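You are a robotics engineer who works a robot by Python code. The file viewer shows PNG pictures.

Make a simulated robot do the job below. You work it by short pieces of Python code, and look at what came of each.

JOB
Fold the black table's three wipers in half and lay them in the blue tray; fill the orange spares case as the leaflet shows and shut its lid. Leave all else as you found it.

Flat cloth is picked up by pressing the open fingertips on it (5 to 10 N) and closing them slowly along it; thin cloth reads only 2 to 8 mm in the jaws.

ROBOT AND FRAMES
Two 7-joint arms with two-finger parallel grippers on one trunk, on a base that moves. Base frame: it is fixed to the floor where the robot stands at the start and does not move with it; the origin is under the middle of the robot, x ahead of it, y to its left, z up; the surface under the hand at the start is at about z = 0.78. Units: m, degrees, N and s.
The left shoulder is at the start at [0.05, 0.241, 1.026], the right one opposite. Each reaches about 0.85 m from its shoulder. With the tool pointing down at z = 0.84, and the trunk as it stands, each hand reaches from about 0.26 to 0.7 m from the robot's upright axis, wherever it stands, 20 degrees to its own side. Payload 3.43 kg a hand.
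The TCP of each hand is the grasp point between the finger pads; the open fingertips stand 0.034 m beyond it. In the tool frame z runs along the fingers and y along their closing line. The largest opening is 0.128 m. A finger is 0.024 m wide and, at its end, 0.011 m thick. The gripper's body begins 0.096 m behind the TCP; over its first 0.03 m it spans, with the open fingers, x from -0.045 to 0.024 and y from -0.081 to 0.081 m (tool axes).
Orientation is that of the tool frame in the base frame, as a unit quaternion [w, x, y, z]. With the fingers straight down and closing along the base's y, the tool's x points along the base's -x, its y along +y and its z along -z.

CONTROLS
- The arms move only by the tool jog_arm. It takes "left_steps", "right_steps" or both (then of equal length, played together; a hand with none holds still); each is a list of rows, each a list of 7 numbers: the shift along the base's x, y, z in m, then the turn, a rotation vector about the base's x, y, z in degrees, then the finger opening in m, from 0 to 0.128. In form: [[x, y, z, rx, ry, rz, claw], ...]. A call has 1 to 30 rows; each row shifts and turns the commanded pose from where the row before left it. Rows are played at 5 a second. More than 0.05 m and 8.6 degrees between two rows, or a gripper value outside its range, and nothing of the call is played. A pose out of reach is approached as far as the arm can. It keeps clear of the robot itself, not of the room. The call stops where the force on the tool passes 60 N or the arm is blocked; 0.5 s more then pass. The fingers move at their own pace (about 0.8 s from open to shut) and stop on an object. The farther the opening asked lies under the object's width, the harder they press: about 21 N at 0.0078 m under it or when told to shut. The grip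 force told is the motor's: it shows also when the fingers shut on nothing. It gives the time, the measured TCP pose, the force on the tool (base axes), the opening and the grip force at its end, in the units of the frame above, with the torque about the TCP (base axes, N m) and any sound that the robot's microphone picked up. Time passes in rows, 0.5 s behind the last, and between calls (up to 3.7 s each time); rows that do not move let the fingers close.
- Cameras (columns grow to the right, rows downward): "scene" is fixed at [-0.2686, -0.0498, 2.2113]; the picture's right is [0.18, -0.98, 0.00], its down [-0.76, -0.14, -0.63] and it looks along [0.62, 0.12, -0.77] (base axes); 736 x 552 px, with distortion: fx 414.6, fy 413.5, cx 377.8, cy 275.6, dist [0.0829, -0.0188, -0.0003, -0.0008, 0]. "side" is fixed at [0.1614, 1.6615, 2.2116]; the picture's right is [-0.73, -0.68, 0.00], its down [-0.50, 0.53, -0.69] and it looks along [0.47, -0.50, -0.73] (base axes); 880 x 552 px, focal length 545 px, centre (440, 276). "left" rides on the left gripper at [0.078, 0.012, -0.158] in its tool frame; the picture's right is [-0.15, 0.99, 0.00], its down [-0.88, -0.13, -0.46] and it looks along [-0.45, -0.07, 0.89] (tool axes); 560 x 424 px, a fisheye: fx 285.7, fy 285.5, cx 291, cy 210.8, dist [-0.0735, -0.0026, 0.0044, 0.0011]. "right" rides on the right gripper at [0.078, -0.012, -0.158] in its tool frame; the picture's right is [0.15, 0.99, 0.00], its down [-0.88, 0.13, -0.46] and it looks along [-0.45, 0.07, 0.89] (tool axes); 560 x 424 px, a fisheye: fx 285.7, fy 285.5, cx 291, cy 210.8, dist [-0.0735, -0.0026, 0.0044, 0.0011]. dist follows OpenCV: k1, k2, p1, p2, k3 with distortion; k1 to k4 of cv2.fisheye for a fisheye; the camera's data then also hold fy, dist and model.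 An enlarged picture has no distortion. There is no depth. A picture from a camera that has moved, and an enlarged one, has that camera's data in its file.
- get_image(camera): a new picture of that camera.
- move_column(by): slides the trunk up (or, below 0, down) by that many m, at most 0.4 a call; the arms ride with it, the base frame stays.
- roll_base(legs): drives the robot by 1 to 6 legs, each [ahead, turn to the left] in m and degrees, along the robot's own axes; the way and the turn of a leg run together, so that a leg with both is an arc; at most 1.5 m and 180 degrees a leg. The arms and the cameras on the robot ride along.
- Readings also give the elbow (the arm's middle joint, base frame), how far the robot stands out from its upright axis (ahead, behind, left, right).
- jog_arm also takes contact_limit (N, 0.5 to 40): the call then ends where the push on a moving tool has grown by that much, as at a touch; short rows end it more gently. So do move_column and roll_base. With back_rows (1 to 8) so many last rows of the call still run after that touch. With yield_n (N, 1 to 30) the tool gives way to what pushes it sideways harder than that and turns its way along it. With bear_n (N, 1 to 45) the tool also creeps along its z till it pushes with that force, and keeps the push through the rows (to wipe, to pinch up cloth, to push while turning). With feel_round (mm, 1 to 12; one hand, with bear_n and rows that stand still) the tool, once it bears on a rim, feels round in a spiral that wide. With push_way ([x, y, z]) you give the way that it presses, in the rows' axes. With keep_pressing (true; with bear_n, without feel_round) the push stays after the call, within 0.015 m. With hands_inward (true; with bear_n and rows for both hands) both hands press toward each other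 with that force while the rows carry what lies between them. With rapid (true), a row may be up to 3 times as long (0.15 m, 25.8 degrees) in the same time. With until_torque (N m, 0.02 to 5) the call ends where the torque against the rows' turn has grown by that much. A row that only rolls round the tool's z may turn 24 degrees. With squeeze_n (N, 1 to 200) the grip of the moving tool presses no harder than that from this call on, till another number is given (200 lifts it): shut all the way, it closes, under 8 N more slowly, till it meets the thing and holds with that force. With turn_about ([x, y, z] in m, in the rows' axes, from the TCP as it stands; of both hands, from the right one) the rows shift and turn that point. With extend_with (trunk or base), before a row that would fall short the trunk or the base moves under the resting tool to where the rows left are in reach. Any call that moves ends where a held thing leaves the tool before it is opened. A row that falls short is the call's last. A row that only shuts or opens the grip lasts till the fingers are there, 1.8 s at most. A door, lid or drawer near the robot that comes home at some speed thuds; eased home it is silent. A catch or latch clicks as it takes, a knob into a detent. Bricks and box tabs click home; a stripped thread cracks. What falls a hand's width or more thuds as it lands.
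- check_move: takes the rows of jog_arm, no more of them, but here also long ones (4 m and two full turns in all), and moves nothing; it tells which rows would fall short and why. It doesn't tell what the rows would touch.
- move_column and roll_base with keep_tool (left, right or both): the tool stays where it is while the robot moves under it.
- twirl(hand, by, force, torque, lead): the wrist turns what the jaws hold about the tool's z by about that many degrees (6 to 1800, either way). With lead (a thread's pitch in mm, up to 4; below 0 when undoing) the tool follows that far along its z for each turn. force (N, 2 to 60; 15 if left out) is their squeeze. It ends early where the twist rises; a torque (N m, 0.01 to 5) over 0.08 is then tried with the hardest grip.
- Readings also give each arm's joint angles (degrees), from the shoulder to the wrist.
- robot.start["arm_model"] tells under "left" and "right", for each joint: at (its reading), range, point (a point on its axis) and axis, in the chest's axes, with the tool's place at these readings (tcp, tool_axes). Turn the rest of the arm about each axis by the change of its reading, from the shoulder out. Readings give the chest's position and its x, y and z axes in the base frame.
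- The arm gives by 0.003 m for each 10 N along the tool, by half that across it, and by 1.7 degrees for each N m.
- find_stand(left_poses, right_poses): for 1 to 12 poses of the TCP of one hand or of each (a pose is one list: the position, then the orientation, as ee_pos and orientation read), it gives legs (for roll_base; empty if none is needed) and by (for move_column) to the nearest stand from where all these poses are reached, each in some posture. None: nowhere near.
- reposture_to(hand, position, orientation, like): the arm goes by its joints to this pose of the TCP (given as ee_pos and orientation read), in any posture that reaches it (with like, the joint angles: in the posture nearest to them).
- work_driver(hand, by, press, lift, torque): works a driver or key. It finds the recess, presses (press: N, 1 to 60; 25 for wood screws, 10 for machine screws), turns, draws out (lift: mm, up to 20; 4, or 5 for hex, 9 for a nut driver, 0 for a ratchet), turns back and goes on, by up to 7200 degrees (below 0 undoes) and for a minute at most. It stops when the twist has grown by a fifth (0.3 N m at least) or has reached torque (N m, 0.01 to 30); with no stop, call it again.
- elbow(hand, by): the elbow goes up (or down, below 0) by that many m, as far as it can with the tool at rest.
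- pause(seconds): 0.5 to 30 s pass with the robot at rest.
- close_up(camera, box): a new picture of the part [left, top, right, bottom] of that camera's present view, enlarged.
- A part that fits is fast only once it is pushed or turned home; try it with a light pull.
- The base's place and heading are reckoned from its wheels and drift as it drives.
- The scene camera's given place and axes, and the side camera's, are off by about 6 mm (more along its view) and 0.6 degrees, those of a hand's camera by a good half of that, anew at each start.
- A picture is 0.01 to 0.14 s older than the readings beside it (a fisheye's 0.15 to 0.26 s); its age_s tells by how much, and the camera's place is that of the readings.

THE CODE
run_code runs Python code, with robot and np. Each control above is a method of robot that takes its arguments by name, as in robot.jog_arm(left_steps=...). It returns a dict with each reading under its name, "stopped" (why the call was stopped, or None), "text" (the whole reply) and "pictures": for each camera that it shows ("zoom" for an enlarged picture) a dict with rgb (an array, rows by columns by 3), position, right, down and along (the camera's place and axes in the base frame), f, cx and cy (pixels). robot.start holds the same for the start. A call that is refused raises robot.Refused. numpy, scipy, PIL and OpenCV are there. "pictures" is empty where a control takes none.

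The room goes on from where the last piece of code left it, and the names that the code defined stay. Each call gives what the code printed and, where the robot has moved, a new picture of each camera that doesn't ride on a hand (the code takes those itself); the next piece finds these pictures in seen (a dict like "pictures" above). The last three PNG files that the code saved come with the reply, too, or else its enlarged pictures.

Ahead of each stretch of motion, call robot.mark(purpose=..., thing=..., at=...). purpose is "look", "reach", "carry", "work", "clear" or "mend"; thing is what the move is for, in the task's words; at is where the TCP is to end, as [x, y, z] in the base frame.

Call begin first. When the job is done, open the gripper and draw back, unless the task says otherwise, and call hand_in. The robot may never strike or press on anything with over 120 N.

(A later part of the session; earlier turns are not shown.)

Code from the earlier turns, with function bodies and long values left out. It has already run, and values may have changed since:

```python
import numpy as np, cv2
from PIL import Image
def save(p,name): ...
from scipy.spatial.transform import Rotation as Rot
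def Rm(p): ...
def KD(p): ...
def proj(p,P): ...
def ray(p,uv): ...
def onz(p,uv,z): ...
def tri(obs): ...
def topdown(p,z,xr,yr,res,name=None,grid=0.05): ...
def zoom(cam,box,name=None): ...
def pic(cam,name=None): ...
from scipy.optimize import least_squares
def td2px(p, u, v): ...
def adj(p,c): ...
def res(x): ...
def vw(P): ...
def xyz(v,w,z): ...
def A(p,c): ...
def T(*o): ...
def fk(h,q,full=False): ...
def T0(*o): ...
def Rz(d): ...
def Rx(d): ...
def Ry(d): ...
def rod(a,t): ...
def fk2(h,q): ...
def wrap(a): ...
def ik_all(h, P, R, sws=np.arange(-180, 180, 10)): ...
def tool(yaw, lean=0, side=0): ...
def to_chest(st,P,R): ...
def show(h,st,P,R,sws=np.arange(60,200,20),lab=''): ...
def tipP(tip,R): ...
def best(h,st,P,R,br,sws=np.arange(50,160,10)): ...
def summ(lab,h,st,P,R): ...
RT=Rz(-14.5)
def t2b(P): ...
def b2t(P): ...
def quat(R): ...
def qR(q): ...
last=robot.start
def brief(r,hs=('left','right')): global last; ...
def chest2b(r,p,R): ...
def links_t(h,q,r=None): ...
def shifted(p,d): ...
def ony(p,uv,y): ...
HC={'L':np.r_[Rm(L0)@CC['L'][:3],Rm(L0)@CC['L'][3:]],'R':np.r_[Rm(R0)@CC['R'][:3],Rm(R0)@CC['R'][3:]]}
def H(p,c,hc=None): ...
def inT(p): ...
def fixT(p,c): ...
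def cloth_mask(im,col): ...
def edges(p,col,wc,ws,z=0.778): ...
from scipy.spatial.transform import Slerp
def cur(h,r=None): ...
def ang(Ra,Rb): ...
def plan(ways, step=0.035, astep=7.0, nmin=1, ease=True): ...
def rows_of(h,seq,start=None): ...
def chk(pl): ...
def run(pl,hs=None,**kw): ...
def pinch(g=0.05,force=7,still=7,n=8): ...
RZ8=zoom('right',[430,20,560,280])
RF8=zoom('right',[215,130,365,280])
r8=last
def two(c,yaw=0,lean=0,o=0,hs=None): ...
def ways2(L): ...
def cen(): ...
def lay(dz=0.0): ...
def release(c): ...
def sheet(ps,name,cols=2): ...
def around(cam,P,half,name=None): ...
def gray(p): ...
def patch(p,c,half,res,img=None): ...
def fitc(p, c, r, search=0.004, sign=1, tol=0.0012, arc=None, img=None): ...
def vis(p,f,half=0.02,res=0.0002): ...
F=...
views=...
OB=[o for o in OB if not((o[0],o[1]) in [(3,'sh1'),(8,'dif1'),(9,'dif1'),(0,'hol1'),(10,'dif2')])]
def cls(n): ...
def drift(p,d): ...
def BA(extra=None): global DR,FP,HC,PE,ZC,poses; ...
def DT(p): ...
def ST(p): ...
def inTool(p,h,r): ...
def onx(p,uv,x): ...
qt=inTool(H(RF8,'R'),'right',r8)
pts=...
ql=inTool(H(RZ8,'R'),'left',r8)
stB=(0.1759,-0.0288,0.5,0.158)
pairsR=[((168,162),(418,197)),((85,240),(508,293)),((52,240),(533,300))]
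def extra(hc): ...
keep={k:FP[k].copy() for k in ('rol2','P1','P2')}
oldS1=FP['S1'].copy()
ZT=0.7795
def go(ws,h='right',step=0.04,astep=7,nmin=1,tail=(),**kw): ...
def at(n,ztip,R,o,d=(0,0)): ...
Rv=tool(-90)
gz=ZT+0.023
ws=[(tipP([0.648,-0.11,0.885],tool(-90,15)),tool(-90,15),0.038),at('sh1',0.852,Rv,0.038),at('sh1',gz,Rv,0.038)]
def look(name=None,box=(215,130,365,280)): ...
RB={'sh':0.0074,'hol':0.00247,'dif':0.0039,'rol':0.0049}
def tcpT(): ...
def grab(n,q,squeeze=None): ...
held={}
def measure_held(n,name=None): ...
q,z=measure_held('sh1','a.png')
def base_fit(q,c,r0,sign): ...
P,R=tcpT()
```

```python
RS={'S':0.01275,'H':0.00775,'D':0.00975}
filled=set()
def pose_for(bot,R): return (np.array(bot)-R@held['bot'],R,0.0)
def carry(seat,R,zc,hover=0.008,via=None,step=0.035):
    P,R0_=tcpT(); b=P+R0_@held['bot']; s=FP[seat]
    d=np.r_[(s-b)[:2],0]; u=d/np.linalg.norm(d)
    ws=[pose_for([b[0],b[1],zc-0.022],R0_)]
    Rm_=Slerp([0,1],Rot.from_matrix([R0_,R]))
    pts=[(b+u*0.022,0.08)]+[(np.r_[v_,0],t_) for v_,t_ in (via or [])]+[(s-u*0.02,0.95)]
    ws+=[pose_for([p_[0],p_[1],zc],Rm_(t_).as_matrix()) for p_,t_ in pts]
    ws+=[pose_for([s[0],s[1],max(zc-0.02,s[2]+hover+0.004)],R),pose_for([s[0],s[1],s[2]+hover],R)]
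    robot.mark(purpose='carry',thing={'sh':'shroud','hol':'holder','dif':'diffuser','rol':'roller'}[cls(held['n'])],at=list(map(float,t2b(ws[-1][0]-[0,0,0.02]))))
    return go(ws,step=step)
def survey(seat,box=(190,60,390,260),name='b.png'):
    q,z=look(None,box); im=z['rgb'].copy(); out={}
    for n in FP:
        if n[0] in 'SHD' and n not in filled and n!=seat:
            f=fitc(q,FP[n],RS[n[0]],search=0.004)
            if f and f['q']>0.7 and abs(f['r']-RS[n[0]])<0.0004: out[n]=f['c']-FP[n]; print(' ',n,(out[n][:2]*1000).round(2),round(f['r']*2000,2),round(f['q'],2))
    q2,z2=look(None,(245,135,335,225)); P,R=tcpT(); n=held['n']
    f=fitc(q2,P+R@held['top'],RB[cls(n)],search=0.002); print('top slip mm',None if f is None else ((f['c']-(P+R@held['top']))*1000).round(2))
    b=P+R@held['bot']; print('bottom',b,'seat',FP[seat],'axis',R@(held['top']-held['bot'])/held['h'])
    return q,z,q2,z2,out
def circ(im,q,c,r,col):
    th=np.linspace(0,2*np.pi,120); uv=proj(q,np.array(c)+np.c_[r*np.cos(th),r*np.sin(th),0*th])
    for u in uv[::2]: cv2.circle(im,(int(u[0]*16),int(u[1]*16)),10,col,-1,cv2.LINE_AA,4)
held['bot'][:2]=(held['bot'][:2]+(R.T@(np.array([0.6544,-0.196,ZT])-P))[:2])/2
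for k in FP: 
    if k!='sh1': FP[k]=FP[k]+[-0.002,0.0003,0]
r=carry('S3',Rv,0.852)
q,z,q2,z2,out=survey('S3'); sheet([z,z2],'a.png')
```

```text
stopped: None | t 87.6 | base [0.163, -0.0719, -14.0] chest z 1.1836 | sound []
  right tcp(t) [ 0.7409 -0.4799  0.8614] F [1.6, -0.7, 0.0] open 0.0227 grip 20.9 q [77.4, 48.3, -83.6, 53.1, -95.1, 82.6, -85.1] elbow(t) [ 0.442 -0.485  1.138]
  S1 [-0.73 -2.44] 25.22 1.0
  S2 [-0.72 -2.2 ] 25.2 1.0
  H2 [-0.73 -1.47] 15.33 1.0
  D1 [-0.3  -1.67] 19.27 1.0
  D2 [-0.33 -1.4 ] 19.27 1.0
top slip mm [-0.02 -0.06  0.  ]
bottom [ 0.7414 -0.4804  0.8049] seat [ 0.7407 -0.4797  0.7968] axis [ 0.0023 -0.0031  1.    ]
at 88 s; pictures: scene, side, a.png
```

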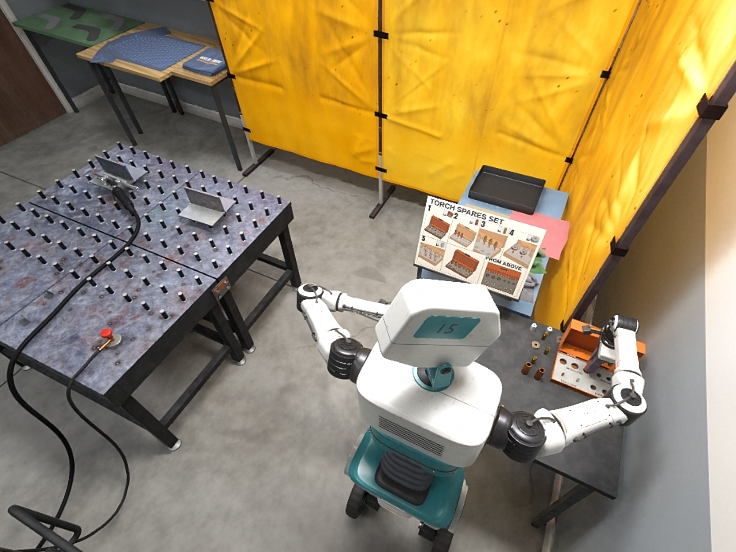

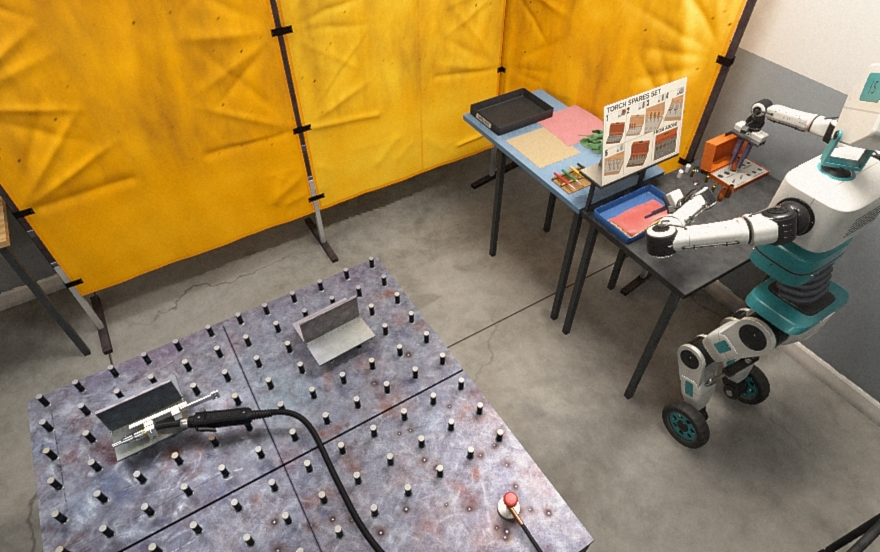

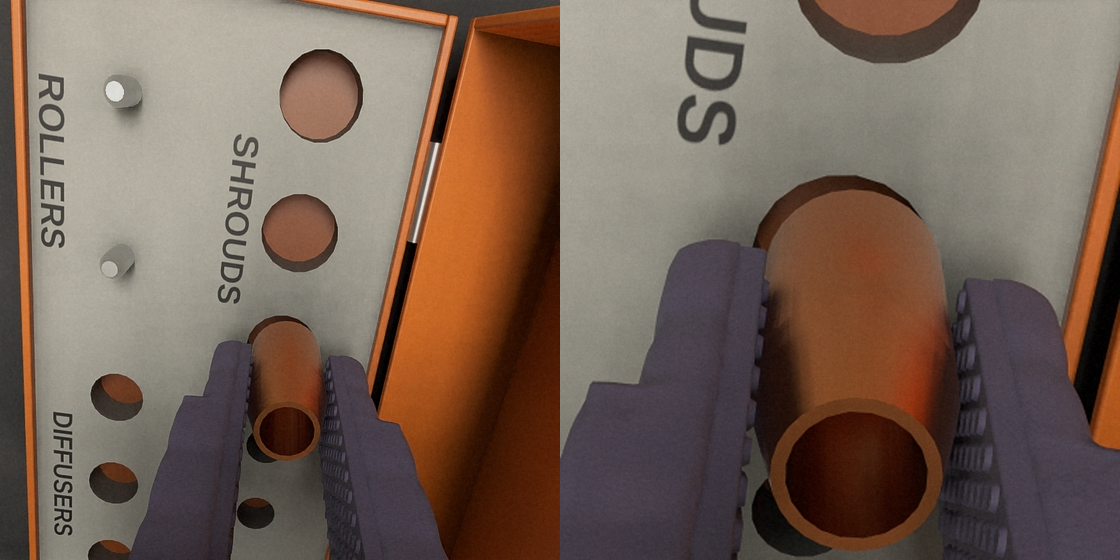

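```python
def addview(z,names,stand=2,search=0.004):
    views.append(('R',stand,z)); vi=len(views)-1; q=inT(H(z,'R'))
    for n in names:
        r0=RS[n[0]] if n[0].isupper() else RB[cls(n)]
        f=fitc(q,FP[n],r0,search=search)
        if f and f['q']>0.75 and abs(f['r']-r0)<0.0005: OB.append((vi,n,proj(q,f['c'])[0],f['r'],f['q'])); print('+',n,end=' ')
    print()
zA=z; addview(z,['S1','S2','H2','D1','D2'])
zB=zoom('right',(250,0,450,110),'a.png'); addview(zB,['S1','sh2','sh3','hol2','hol3','hol1','rol1','dif2','dif3'])
OB=[o for o in OB if o[0]!=10]
def BA2():
    global FP
    keep={k:FP[k]-FP['S1'] for k in ('rol2','P1','P2')}
    BA(extra)
    for k in keep: FP[k]=keep[k]+FP['S1']
BA2()
for n in FP: print(n,FP[n])
```

```text
+ S1 + S2 + H2 + D1 + D2 
+ S1 + hol2 + hol1 + rol1 + dif3 
rms 0.31478226689098915 
HC {'L': array([ 0.0033, -0.0019, -0.0016, -0.0034, -0.0008,  0.0015]), 'R': array([-0.0015, -0.0011, -0.0015, -0.0024,  0.0011, -0.0036])} 
sd [0.0011 0.0021 0.0023 0.0014 0.0015 0.0024 0.0004 0.0021 0.0023 0.0013 0.0016 0.0024] 
DR [[-0.0014 -0.0042  0.0047]
 [ 0.0008 -0.0013 -0.002 ]
 [ 0.      0.      0.    ]] 
Z {'dif': np.float64(0.8092691514321833), 'hol': np.float64(0.8183335569370525), 'rol': np.float64(0.788333965011236), 'seat': np.float64(0.7962821982354948), 'sh': np.float64(0.8362983787692393)} [0.0024 0.0024 0.0024 0.0024 0.0024]
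PE [[ 0.2  0.3 -0.1  0.9 -0.3  1.2]
 [ 0.7  0.5  0.6  0.3 -0.3  0.2]
 [-0.6 -0.3 -0.1 -0.5  0.9 -1.8]
 [-0.1  0.2 -0.3  0.4  0.2 -0. ]
 [-0.2 -0.3 -0.3 -0.2  1.6 -0.4]
 [ 0.1 -0.1 -0.  -0.2  0.1  0.1]
 [-0.1 -0.1  0.  -0.2 -0.1  0.3]
 [ 0.1 -0.2 -0.2 -0.4  0.   0.2]
 [-0.   0.  -0.   0.  -0.  -0. ]
 [ 0.   0.   1.1 -0.3  0.2 -0.2]]
S1 [ 0.7396 -0.4002  0.7963]
S2 [ 0.7398 -0.4411  0.7963]
S3 [ 0.74   -0.4821  0.7963]
H1 [ 0.7401 -0.5221  0.7963]
H2 [ 0.7403 -0.554   0.7963]
H3 [ 0.7404 -0.586   0.7963]
D1 [ 0.6821 -0.5103  0.7963]
D2 [ 0.6823 -0.5483  0.7963]
D3 [ 0.6824 -0.5862  0.7963]
sh1 [ 0.6538 -0.1978  0.8363]
sh2 [ 0.6452 -0.2865  0.8363]
sh3 [ 0.6442 -0.3322  0.8363]
dif1 [ 0.7525 -0.1186  0.8093]
dif2 [ 0.8448 -0.2699  0.8093]
dif3 [ 0.8553 -0.3279  0.8093]
rol1 [ 0.7737 -0.2967  0.7883]
hol1 [ 0.8191 -0.3174  0.8183]
hol2 [ 0.7579 -0.3385  0.8183]
hol3 [ 0.6972 -0.3038  0.8183]
rol2 [ 0.8381 -0.3755  0.7883]
P1 [ 0.6823 -0.4076  0.7963]
P2 [ 0.6823 -0.4576  0.7963]
at 88 s; pictures: a.png
```

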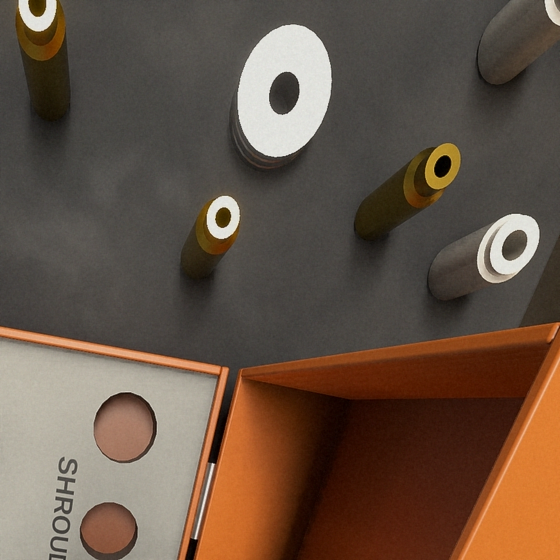

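```python
def BA(extra=None,verbose=True):
    global HC,FP,DR,PE,ZC,poses
    fn=list(F); cl=sorted({cls(n) for n in fn})
    key=lambda v:(v[0],v[1],tuple(np.round(v[2]['position'],4)))
    used=sorted({o[0] for o in OB}); poses=sorted({key(views[i]) for i in used}); pidx={i:poses.index(key(views[i])) for i in used}
    sg=np.array([[0.0003]*3+[0.001]*3 if k[1]==2 else [0.0007]*3+[0.0015]*3 for k in poses])
    def unpack(x):
        hc={'L':x[0:6],'R':x[6:12]}; dr=np.r_[x[12:18].reshape(2,3),np.zeros((1,3))]; i=18
        zc=dict(zip(cl,x[i:i+len(cl)])); i+=len(cl); xy=x[i:i+2*len(fn)].reshape(-1,2); i+=2*len(fn); pe=x[i:].reshape(-1,6)
        return hc,dr,zc,{n:np.r_[xy[k],zc[cls(n)]] for k,n in enumerate(fn)},pe
    byv={}
    for o in OB: byv.setdefault(o[0],[]).append(o)
    def res(x):
        hc,dr,zc,fp,pe=unpack(x); r=[]
        for vi,os_ in byv.items():
            c,s,p=views[vi]; q=adj(drift(inT(H(p,c,hc[c])),dr[s]),pe[pidx[vi]])
            r.append(((proj(q,[fp[o[1]] for o in os_])-np.array([o[2] for o in os_]))/max(0.25,p['f']/3000)).ravel())
        for c in 'LR': r+= [hc[c][:3]/0.003,hc[c][3:]/0.006]
        r+=[(dr[:2]/[0.005,0.005,0.01]).ravel(),(pe/sg).ravel(),[(zc['rol']-0.010-0.7795)/0.0005]]
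        if extra: r.append(extra(hc))
        return np.concatenate(r)
    x0=np.r_[HC['L'],HC['R'],DR[:2].ravel(),[ZC[c] for c in cl],np.array([F[n][0][:2] for n in fn]).ravel(),np.zeros(6*len(poses))]
    so=least_squares(res,x0,loss='soft_l1',x_scale=0.001)
    HC,DR,ZC,FP,PE=unpack(so.x)
    print('rms',np.sqrt(np.mean(so.fun**2)),'HC',HC,'\nZ',{k:round(float(v),4) for k,v in ZC.items()}); print('PE',np.round(PE[[i for i,k in enumerate(poses) if k[1]==2]]*1000,1))
    globals()['CAM']=lambda vi: adj(drift(inT(H(views[vi][2],views[vi][0])),DR[views[vi][1]]),PE[pidx[vi]])
BA2(); ZT=ZC['rol']-0.010
P,R=tcpT(); lift=P[2]-0.836; q2=inT(H(z2,'R')); q=inT(H(zA,'R'))
ft=fitc(q2,np.array([0.7414,-0.4804,ZC['sh']+lift]),0.0074); print('top',ft)
for n in ('S1','S2','H2','D1','D2'): f=fitc(q,FP[n],RS[n[0]]); print(n,(f['c']-FP[n])*1000,f['r']*2000)
fh=fitc(q2,FP['S3'],0.0126,search=0.001,arc=(40,165),tol=0.0008); print('hole',fh,FP['S3'])
fb=fitc(q2,np.r_[ft['c'][:2],ZT+lift],0.0118,search=0.001,arc=(60,160),tol=0.0008,sign=-1); print('foot',fb)
im=z2['rgb'].copy(); circ(im,q2,FP['S3'],0.0126,(0,255,0)); circ(im,q2,np.r_[ft['c'][:2],ZT+lift],0.0118,(0,255,255)); Image.fromarray(im).save('a.png')
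for zf in (0.781,0.782,0.783,0.784): print(zf,fitc(q,np.r_[FP['S2'][:2],zf],0.0126,search=0.002,arc=(-150,-30),tol=0.001,sign=-1),FP['S2'])
```

```text
rms 0.29360532505785564 HC {'L': array([ 0.0033, -0.0015, -0.0026, -0.0037, -0.0008,  0.0016]), 'R': array([-0.0014, -0.0003, -0.003 , -0.0025,  0.0008, -0.0038])} 
Z {'dif': 0.8104, 'hol': 0.8194, 'rol': 0.7894, 'seat': 0.7974, 'sh': 0.8374}
PE [[ 0.   0.   0.6 -0.3  0.1 -0.1]]
top {'c': array([ 0.7416, -0.4811,  0.8628]), 'r': np.float64(0.0074722676621719565), 'q': np.float64(1.0), 'sc': 0.5}
S1 [-0.0095  0.0316  0.    ] 25.350852377163317
S2 [-0.0128  0.1411  0.    ] 25.33762342063956
H2 [0.0089 0.46   0.    ] 15.420422176880423
D1 [0.1622 0.3378 0.    ] 19.38752067263107
D2 [0.1604 0.4581 0.    ] 19.392481173725162
hole {'c': array([ 0.7401, -0.4822,  0.7974]), 'r': np.float64(0.012767448327249893), 'q': np.float64(1.0), 'sc': 0.49800223112106323} [ 0.74   -0.4822  0.7974]
foot {'c': array([ 0.7414, -0.4807,  0.8048]), 'r': np.float64(0.011903820529432804), 'q': np.float64(1.0), 'sc': 0.48532119393348694}
0.781 {'c': array([ 0.7398, -0.4412,  0.781 ]), 'r': np.float64(0.012633649875303353), 'q': np.float64(1.0), 'sc': 0.384951651096344} [ 0.7398 -0.4413  0.7974]
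0.782 {'c': array([ 0.7398, -0.441 ,  0.782 ]), 'r': np.float64(0.012600630516310985), 'q': np.float64(1.0), 'sc': 0.38506412506103516} [ 0.7398 -0.4413  0.7974]
0.783 {'c': array([ 0.7397, -0.4408,  0.783 ]), 'r': np.float64(0.012538976735718374), 'q': np.float64(1.0), 'sc': 0.3852289915084839} [ 0.7398 -0.4413  0.7974]
0.784 {'c': array([ 0.7397, -0.4407,  0.784 ]), 'r': np.float64(0.012486880393460966), 'q': np.float64(1.0), 'sc': 0.3852454423904419} [ 0.7398 -0.4413  0.7974]
at 88 s; pictures: a.png
```

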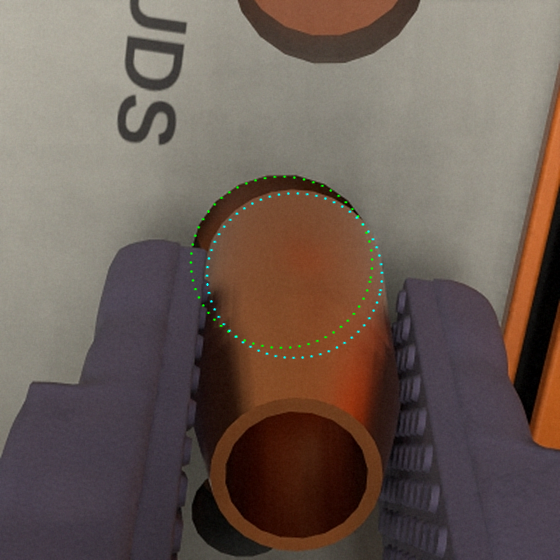

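```python
def insert(dxy,depth,limit=6,first=0.003):
    P,R,o=cur('right'); Rt=held.get('Rplace',R)
    zs=[first]; 
    while zs[-1]<depth-1e-6:
        rem=depth-zs[-1]; zs.append(zs[-1]+min(rem,0.003 if zs[-1]<0.009 else (0.004 if rem>0.006 else 0.002)))
    seq=[(P+[dxy[0],dxy[1],-z_],R,0.0) for z_ in zs]
    robot.mark(purpose='carry',thing={'sh':'shroud','hol':'holder','dif':'diffuser','rol':'roller'}[cls(held['n'])],at=list(map(float,t2b(seq[-1][0]))))
    r=run({'right':seq},contact_limit=limit); P2,R2,_=cur('right'); print('went down',round((P[2]-P2[2])*1000,1),'of',depth*1000,'lateral',((P2-P)[:2]*1000).round(2)); return r
r=insert((-0.0013,-0.0014),0.0245); print(r['text'])
q,z=look('a.png',(235,125,345,235))
```

```text
stopped: None | t 89.4 | base [0.163, -0.0719, -14.0] chest z 1.1837 | sound []
  right tcp(t) [ 0.7391 -0.4808  0.8399] F [0.3, 0.5, 5.5] open 0.0227 grip 21.8 q [75.2, 47.6, -83.7, 51.6, -95.1, 80.2, -85.8] elbow(t) [ 0.443 -0.482  1.129]
went down 21.5 of 24.5 lateral [-1.84 -0.89]
clock: 89.4
left_ee_pos: [0.6422, 0.0036, 0.8955]
left_orientation: [0.247, 0.75, 0.582, 0.192]
left_force: [2.0, 0.5, -1.1]
left_torque: [-0.03, -0.06, -0.3]
left_opening: 0.0295
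left_finger_force: 0.1
left_joint angles: [64.7, 53.8, -85.2, 132.8, 32.4, -82.0, -8.5]
left_elbow: [0.503, 0.339, 1.1]
right_ee_pos: [0.5952, -0.6505, 0.8399]
right_orientation: [0.001, 0.79, 0.613, -0.001]
right_force: [0.3, 0.5, 5.5]
right_torque: [-0.01, 0.24, -0.06]
right_opening: 0.0227
right_finger_force: 21.8
right_joint angles: [75.2, 47.6, -83.7, 51.6, -95.1, 80.2, -85.8]
right_elbow: [0.308, -0.578, 1.129]
right joints allow a turn about the tool's z of: [260.0, -80.0]
trunk travel left (down, up): [-0.355, 0.046]
robot x, y, heading: [0.163, -0.0719, -14.0]
stands out: [0.63, 0.28, 0.54, 0.52]
chest position: [0.1612, -0.0695, 1.1837]
chest axes: [[0.9695, -0.2451, 0.0004], [0.2451, 0.9695, -0.0003], [-0.0004, 0.0004, 1.0]]
at 89 s; pictures: scene, side, a.png
```

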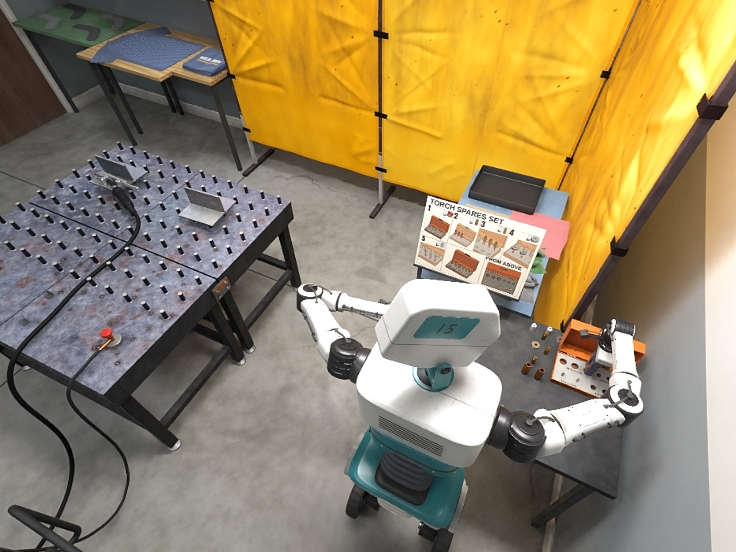

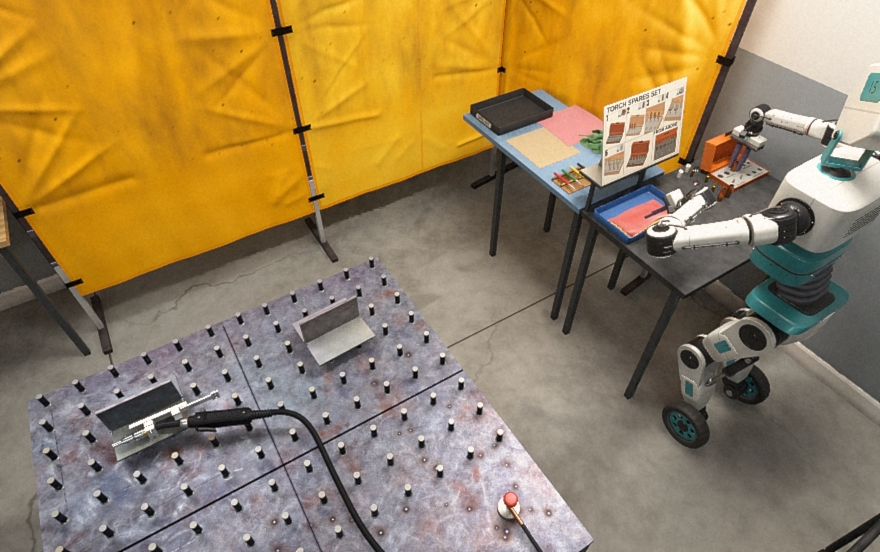

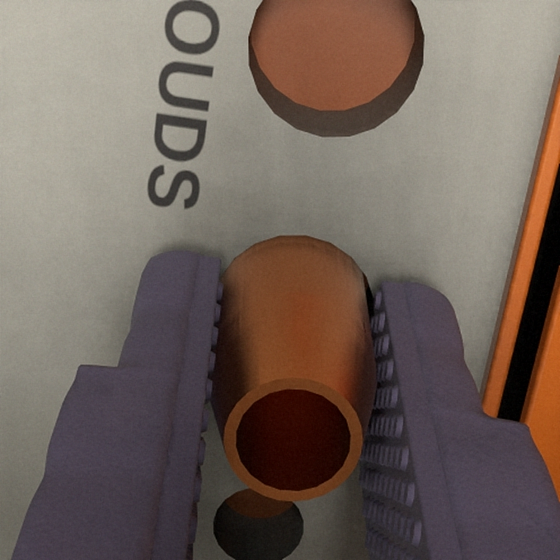

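```python
NAME={'sh':'shroud','hol':'holder','dif':'diffuser','rol':'roller'}
def let_go(o,zclear,up=None):
    P,R,_=cur('right'); tip=P+0.034*R[:,2]; up=np.array([0,0,1.]) if up is None else up
    seq=[(P+[0,0,0.001],R,o),(P+[0,0,0.001],R,o)]
    robot.mark(purpose='clear',thing=NAME[cls(held['n'])],at=list(map(float,t2b(P+up*(zclear-tip[2])))))
    return seq,(P+up*(zclear-tip[2]),R,o)
def planfrom(start,ws,**kw):
    global last
    sv=last; fake=dict(last); fake['right_ee_pos']=t2b(start[0]); fake['right_orientation']=quat(RT@start[1]); fake['right_opening']=start[2]; last=fake
    try: return plan({'right':ws},**kw)['right']
    finally: last=sv
def next_pick(n,R,o,gz,o_rel,zclear,ztravel,zabove,d=(0,0),via=(),up=None,step=0.04):
    seq,w0=let_go(o_rel,zclear,up)
    run({'right':seq[:1]})
    tgt=at(n,gz,R,o,d); t0=w0[0]+0.034*w0[1][:,2]; t1=np.r_[FP[n][:2]+np.array(d),0]; u=np.r_[(t1-t0)[:2],0]; u/=np.linalg.norm(u)
    S=Slerp([0,1],Rot.from_matrix([w0[1],R])); Ra,Rb=S(0.08).as_matrix(),S(0.92).as_matrix()
    ws=[w0,(tipP(np.r_[(t0+u*0.025)[:2],ztravel],Ra),Ra,o_rel),*via,(tipP(np.r_[(t1-u*0.025)[:2],ztravel],Rb),Rb,o),at(n,zabove,R,o,d),tgt]
    robot.mark(purpose='reach',thing=NAME[cls(n)],at=list(map(float,t2b(tgt[0]))))
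    return go(ws,step=step)
filled.add('S3'); gz=ZT+0.0235
r=next_pick('sh2',Rv,0.036,gz,0.034,0.85,0.868,0.848)
q,z=look('a.png'); print(fitc(q,FP['sh2'],0.0074),FP['sh2'])
zoom('scene',[550,340,640,410],'b.png')
```

```text
stopped: None | t 90.2 | base [0.1631, -0.0719, -14.0] chest z 1.1835 | sound []
  right tcp(t) [ 0.7391 -0.4806  0.8377] F [1.3, -0.3, 1.2] open 0.0338 grip 0.0 q [75.0, 47.5, -83.7, 51.6, -95.1, 80.0, -85.8] elbow(t) [ 0.444 -0.482  1.128]
stopped: None | t 92.7 | base [0.163, -0.0719, -14.0] chest z 1.1836 | sound []
  right tcp(t) [ 0.6451 -0.2866  0.837 ] F [0.7, -0.7, 0.0] open 0.0338 grip 0.1 q [74.0, 50.3, -88.3, 96.9, -101.5, 80.7, -42.4] elbow(t) [ 0.432 -0.493  1.125]
{'c': array([ 0.6457, -0.2849,  0.8374]), 'r': np.float64(0.00740216499824028), 'q': np.float64(1.0), 'sc': 0.5} [ 0.6452 -0.2865  0.8374]
at 93 s; pictures: scene, side, a.png, b.png
```

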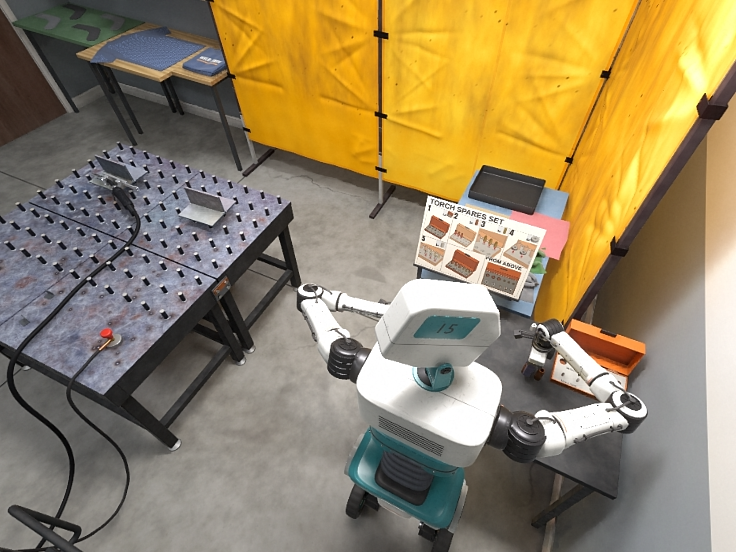

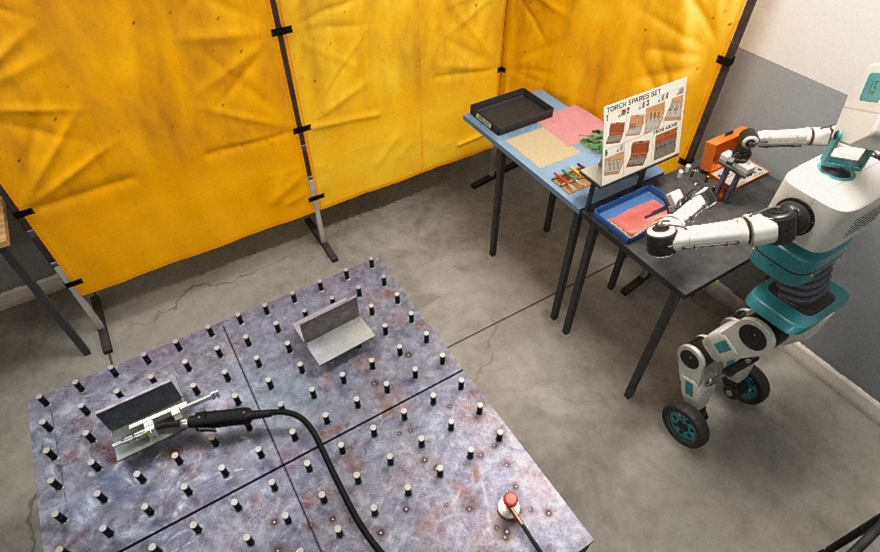

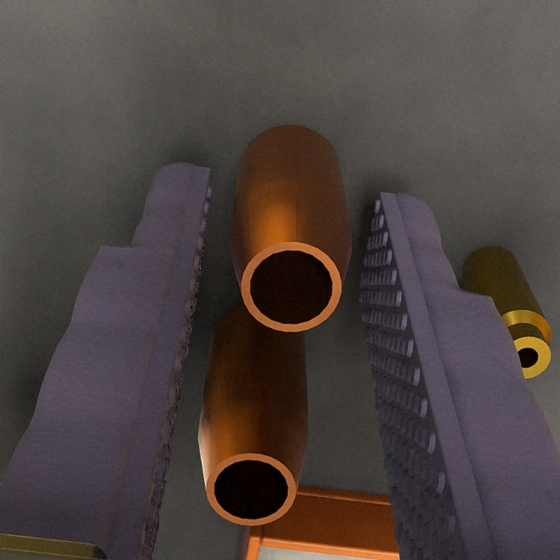

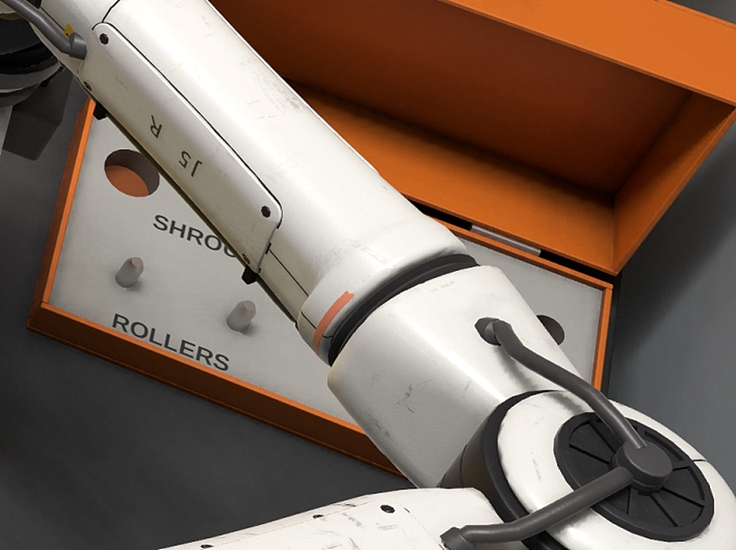

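```python
RS={'S':0.01265,'H':0.0077,'D':0.00967}; RP={'sh':0.0119,'hol':0.0069,'dif':0.0089,'rol':0.0149}
def aim(seat,name='a.png',sgn=-1):
    q,z=look(None,(190,60,390,260)); offs=[]; wts=[]
    for n in FP:
        if n[0] in 'SHD' and n not in filled and n!=seat:
            f=fitc(q,FP[n],RS[n[0]],search=0.003)
            if f and f['q']>0.7 and abs(f['r']-RS[n[0]])<0.0003:
                offs.append(f['c']-FP[n]); wts.append(1/np.linalg.norm(FP[n]-FP[seat])**2); print('  ',n,(offs[-1][:2]*1000).round(2),round(f['r']*2000,2),end=';')
    s=FP[seat]+(np.average(offs,0,wts) if offs else 0); print('\n seat by neighbours',s)
    P,R=tcpT(); n=held['n']; b=P+R@held['bot']; t=P+R@held['top']
    u,v=proj(inT(H(pic('right'),'R')),(b+t)/2)[0]
    q2,z2=look(None,(u-40,v-45,u+40,v+35))
    f=fitc(q2,t,RB[cls(n)],search=0.002); slip=f['c']-t; print(' top slip',(slip*1000).round(2),round(f['q'],2),'foot by model',b,'axis',R@(held['top']-held['bot'])/held['h'])
    d=np.array(q2['position'])-s; a=np.degrees(np.arctan2(d[1],d[0])); fh=fb=None
    if seat[0]!='P':
        fh=fitc(q2,s,RS[seat[0]],search=0.0007,arc=(a-65,a+65),tol=0.0007); print(' rim arc',fh)
    fb=fitc(q2,b,RP[cls(n)],search=0.0007,arc=(a-55,a+55),tol=0.0007,sign=sgn); print(' foot arc',fb)
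    im=z2['rgb'].copy(); circ(im,q2,s,RS.get(seat[0],0.0042),(0,255,0)); circ(im,q2,b,RP[cls(n)],(0,255,255)); sheet([z,im],name)
    print(' correction',((s-b)[:2]*1000).round(2))
    return s,b,fh,fb
r=grab('sh2',q); q,z=measure_held('sh2')
P,R=tcpT(); print(base_fit(q,P+R@held['bot'],0.0119,1))
r=carry('S2',Rv,0.852)
s,b,fh,fb=aim('S2')
```

```text
off (tool y, x) mm 0.5865722052117913 1.6685491030317718 q 1.0
stopped: None | t 93.2 | base [0.163, -0.0719, -14.0] chest z 1.1836 | sound []
  right tcp(t) [ 0.645  -0.2865  0.837 ] F [1.0, -1.2, 0.6] open 0.023 grip 21.1 q [74.0, 50.3, -88.3, 97.0, -101.5, 80.6, -42.3] elbow(t) [ 0.432 -0.493  1.125]
held top [ 0.6458 -0.2856  0.8374] q 1.0 in tool [ 0.9428  0.815  -0.4007] [ 0.8512  0.7439 57.5765]
{'c': array([ 0.6456, -0.285 ,  0.7794]), 'r': np.float64(0.011894261748898243), 'q': np.float64(1.0), 'sc': 0.4448238015174866}
stopped: None | t 95.6 | base [0.163, -0.0719, -14.0] chest z 1.1839 | sound []
  right tcp(t) [ 0.7395 -0.4427  0.8628] F [-0.5, -0.8, 0.6] open 0.023 grip 20.9 q [78.2, 48.0, -85.3, 59.5, -94.7, 82.4, -78.4] elbow(t) [ 0.444 -0.484  1.14 ]
   S1 [0.19 1.15] 25.03;   D1 [1.13 2.85] 19.14;
 seat by neighbours [ 0.7402 -0.4398  0.7974]
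 top slip [-0.02 -0.12  0.  ] 1.0 foot by model [ 0.7403 -0.4418  0.8052] axis [-0.  0.  1.]
 rim arc {'c': array([ 0.7401, -0.4396,  0.7974]), 'r': np.float64(0.012574517672444035), 'q': np.float64(1.0), 'sc': 0.5}
 foot arc {'c': array([ 0.7401, -0.4414,  0.8052]), 'r': np.float64(0.011942523090218985), 'q': np.float64(1.0), 'sc': 0.3397712707519531}
 correction [-0.16  1.99]
at 96 s; pictures: scene, side, a.png
```

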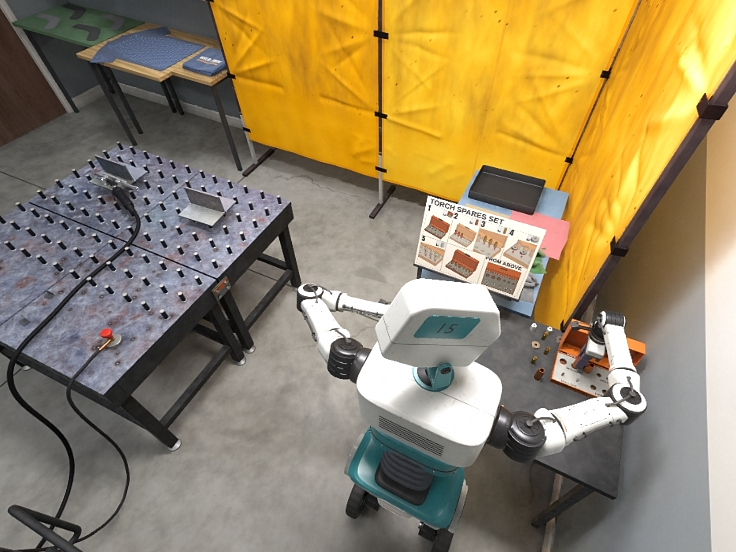

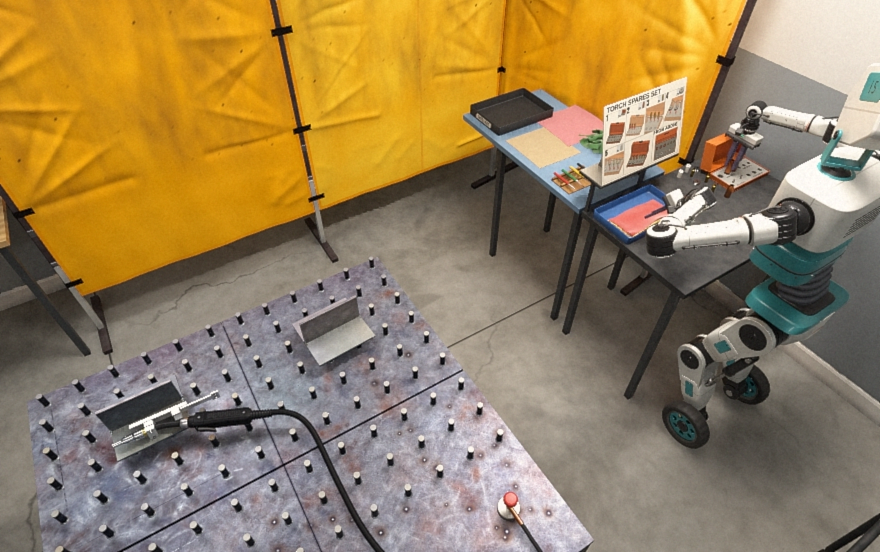

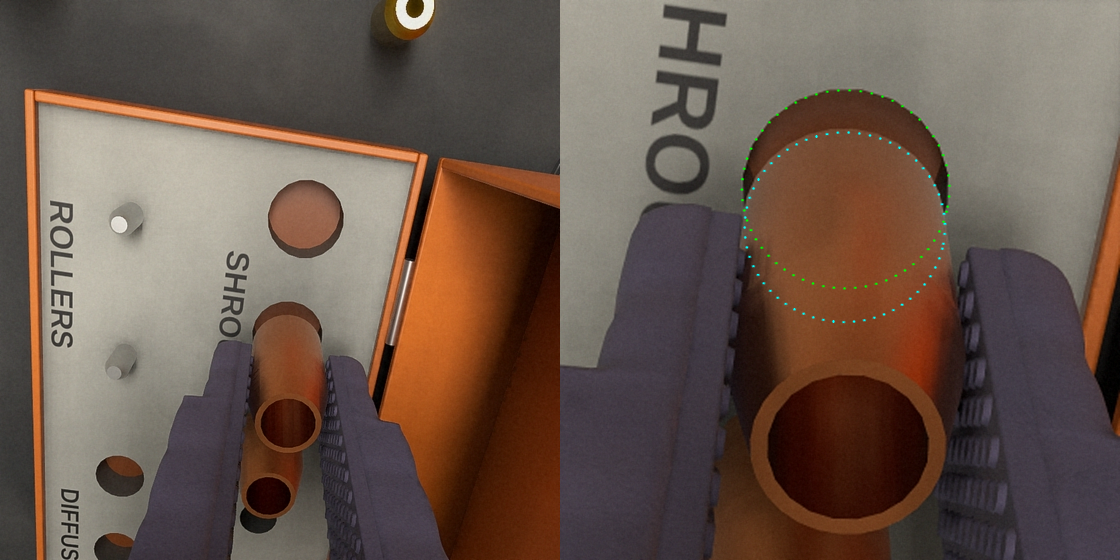

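```python
s,b,fh,fb=aim('S2')
r=robot.get_image(camera='right'); print(r['text'][:1500])
```

```text
S1 [0.19 1.15] 25.03;   D1 [1.12 2.85] 19.14;
 seat by neighbours [ 0.7402 -0.4398  0.7974]
 top slip [-0.02 -0.12  0.  ] 1.0 foot by model [ 0.7403 -0.4418  0.8052] axis [-0.  0.  1.]
 rim arc {'c': array([ 0.7401, -0.4396,  0.7974]), 'r': np.float64(0.012576779994262334), 'q': np.float64(1.0), 'sc': 0.5}
 foot arc {'c': array([ 0.7401, -0.4414,  0.8052]), 'r': np.float64(0.01195910635417022), 'q': np.float64(1.0), 'sc': 0.33829212188720703}
 correction [-0.16  1.99]
taken
at 96 s; pictures: a.png
```

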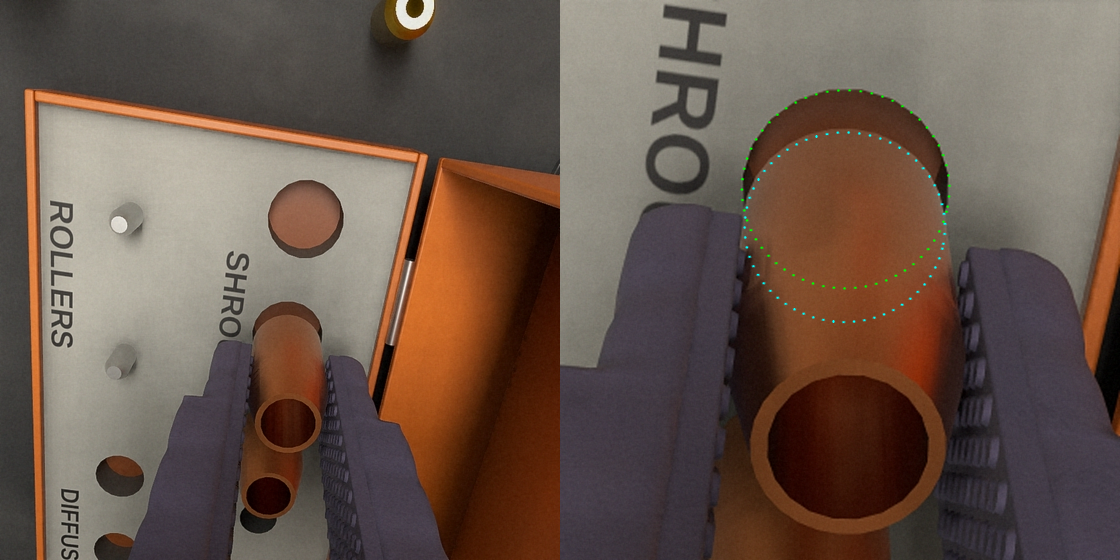

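```python
r=robot.pause(seconds=0.5); brief(r,['right'])
s,b,fh,fb=aim('S2')
```

```text
stopped: None | t 96.1 | base [0.163, -0.0719, -14.0] chest z 1.1839 | sound []
  right tcp(t) [ 0.7394 -0.4426  0.8631] F [-0.5, -0.7, 0.6] open 0.023 grip 21.0 q [78.2, 48.0, -85.2, 59.5, -94.7, 82.4, -78.4] elbow(t) [ 0.444 -0.484  1.14 ]
   S1 [-0.12  0.81] 25.49;   D1 [-0.27  0.45] 19.5;
 seat by neighbours [ 0.7397 -0.4405  0.7974]
 top slip [-0.19  0.01  0.  ] 1.0 foot by model [ 0.7401 -0.4416  0.8055] axis [ 0.0016 -0.0012  1.    ]
 rim arc {'c': array([ 0.7398, -0.4407,  0.7974]), 'r': np.float64(0.012802371787261305), 'q': np.float64(1.0), 'sc': 0.5}
 foot arc {'c': array([ 0.7398, -0.4411,  0.8055]), 'r': np.float64(0.011891610344720454), 'q': np.float64(1.0), 'sc': 0.37708473205566406}
 correction [-0.42  1.05]
at 96 s; pictures: scene, side, a.png
```

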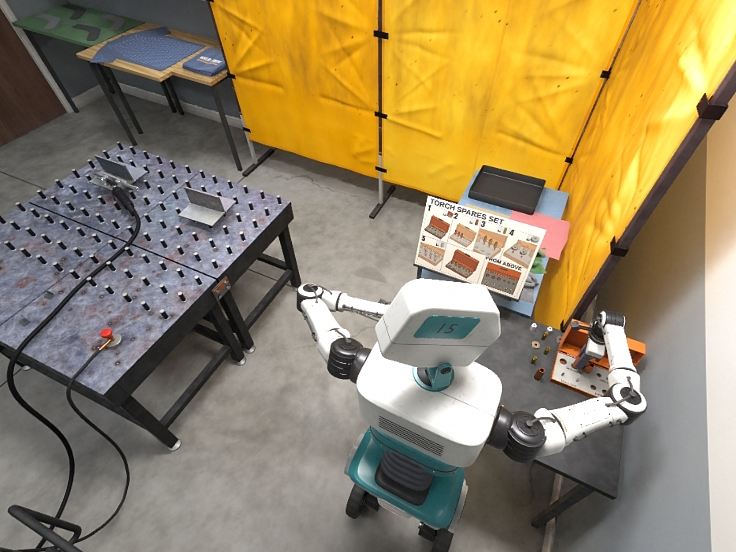

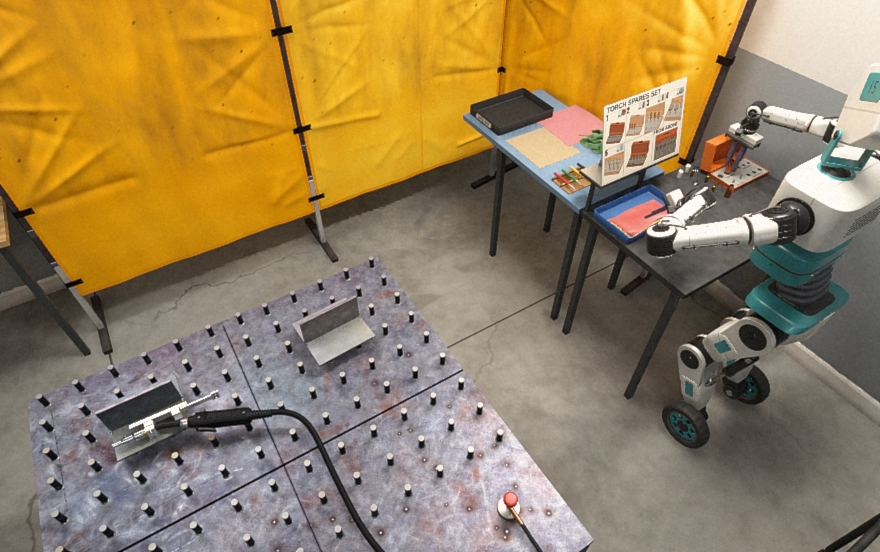

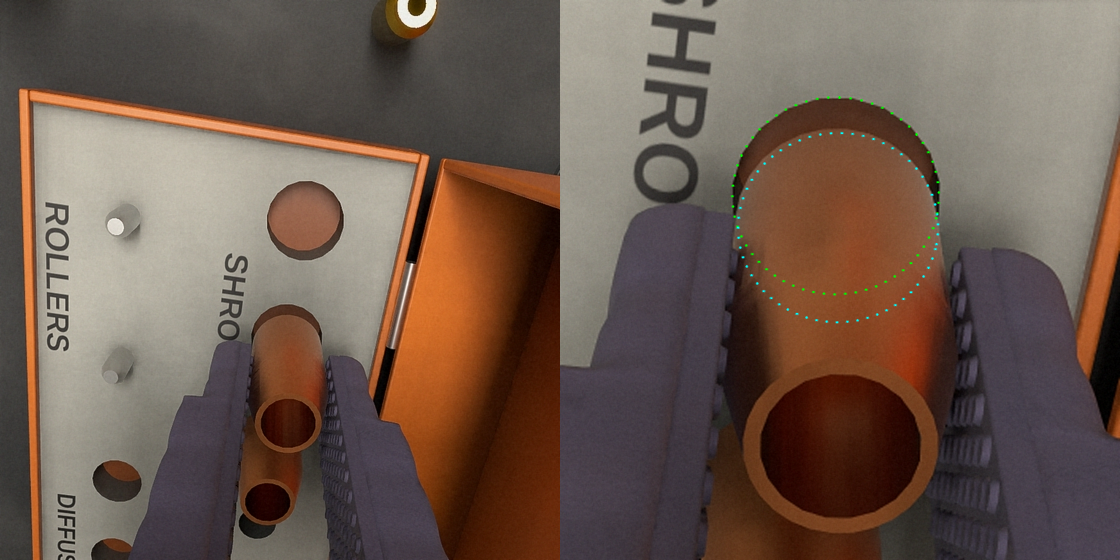

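```python
RS={'S':0.01275,'H':0.00775,'D':0.00975}
OB=[o for o in OB if o[0]<10]
addview(zoom('right',(190,60,390,260)),['S1','D1','D2']); addview(zoom('right',(220,0,420,120)),['sh3','hol2','hol3','hol1','rol1','dif2','dif3'])
zC=zoom('right',(330,0,480,150),'b.png'); addview(zC,['hol1','dif2','dif3','hol2'])
BA2(); ZT=ZC['rol']-0.010
def go(ws,h='right',step=0.04,astep=7,nmin=1,settle=2,**kw):
    pl=plan({h:ws},step=step,astep=astep,nmin=nmin); t=chk(pl)
    assert 'every row' in t,t
    pl[h]=pl[h]+[pl[h][-1]]*settle
    return run(pl,**kw)
r=insert((-0.00015,0.0007),0.0245)
q,z=look('a.png',(235,125,345,235))
```

```text
+ S1 + D1 
+ hol2 + hol3 + hol1 + rol1 
+ hol1 + dif2 + dif3 + hol2 
rms 0.25226591771892865 HC {'L': array([ 0.0031, -0.0013, -0.0019, -0.0034, -0.0004,  0.0017]), 'R': array([-0.0016, -0.0008, -0.002 , -0.0025,  0.0017, -0.0034])} 
Z {'dif': 0.8104, 'hol': 0.8194, 'rol': 0.7895, 'seat': 0.7974, 'sh': 0.8373}
PE [[ 0.   0.   0.1 -0.1 -0.1 -0.1]]
stopped: None | t 97.8 | base [0.163, -0.0719, -14.0] chest z 1.184 | sound []
  right tcp(t) [ 0.739  -0.4423  0.841 ] F [0.1, -1.3, 4.3] open 0.023 grip 20.9 q [75.9, 47.1, -85.5, 57.9, -95.0, 79.9, -78.9] elbow(t) [ 0.446 -0.481  1.131]
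went down 22.1 of 24.5 lateral [-0.39  0.31]
at 98 s; pictures: scene, side, b.png, a.png
```

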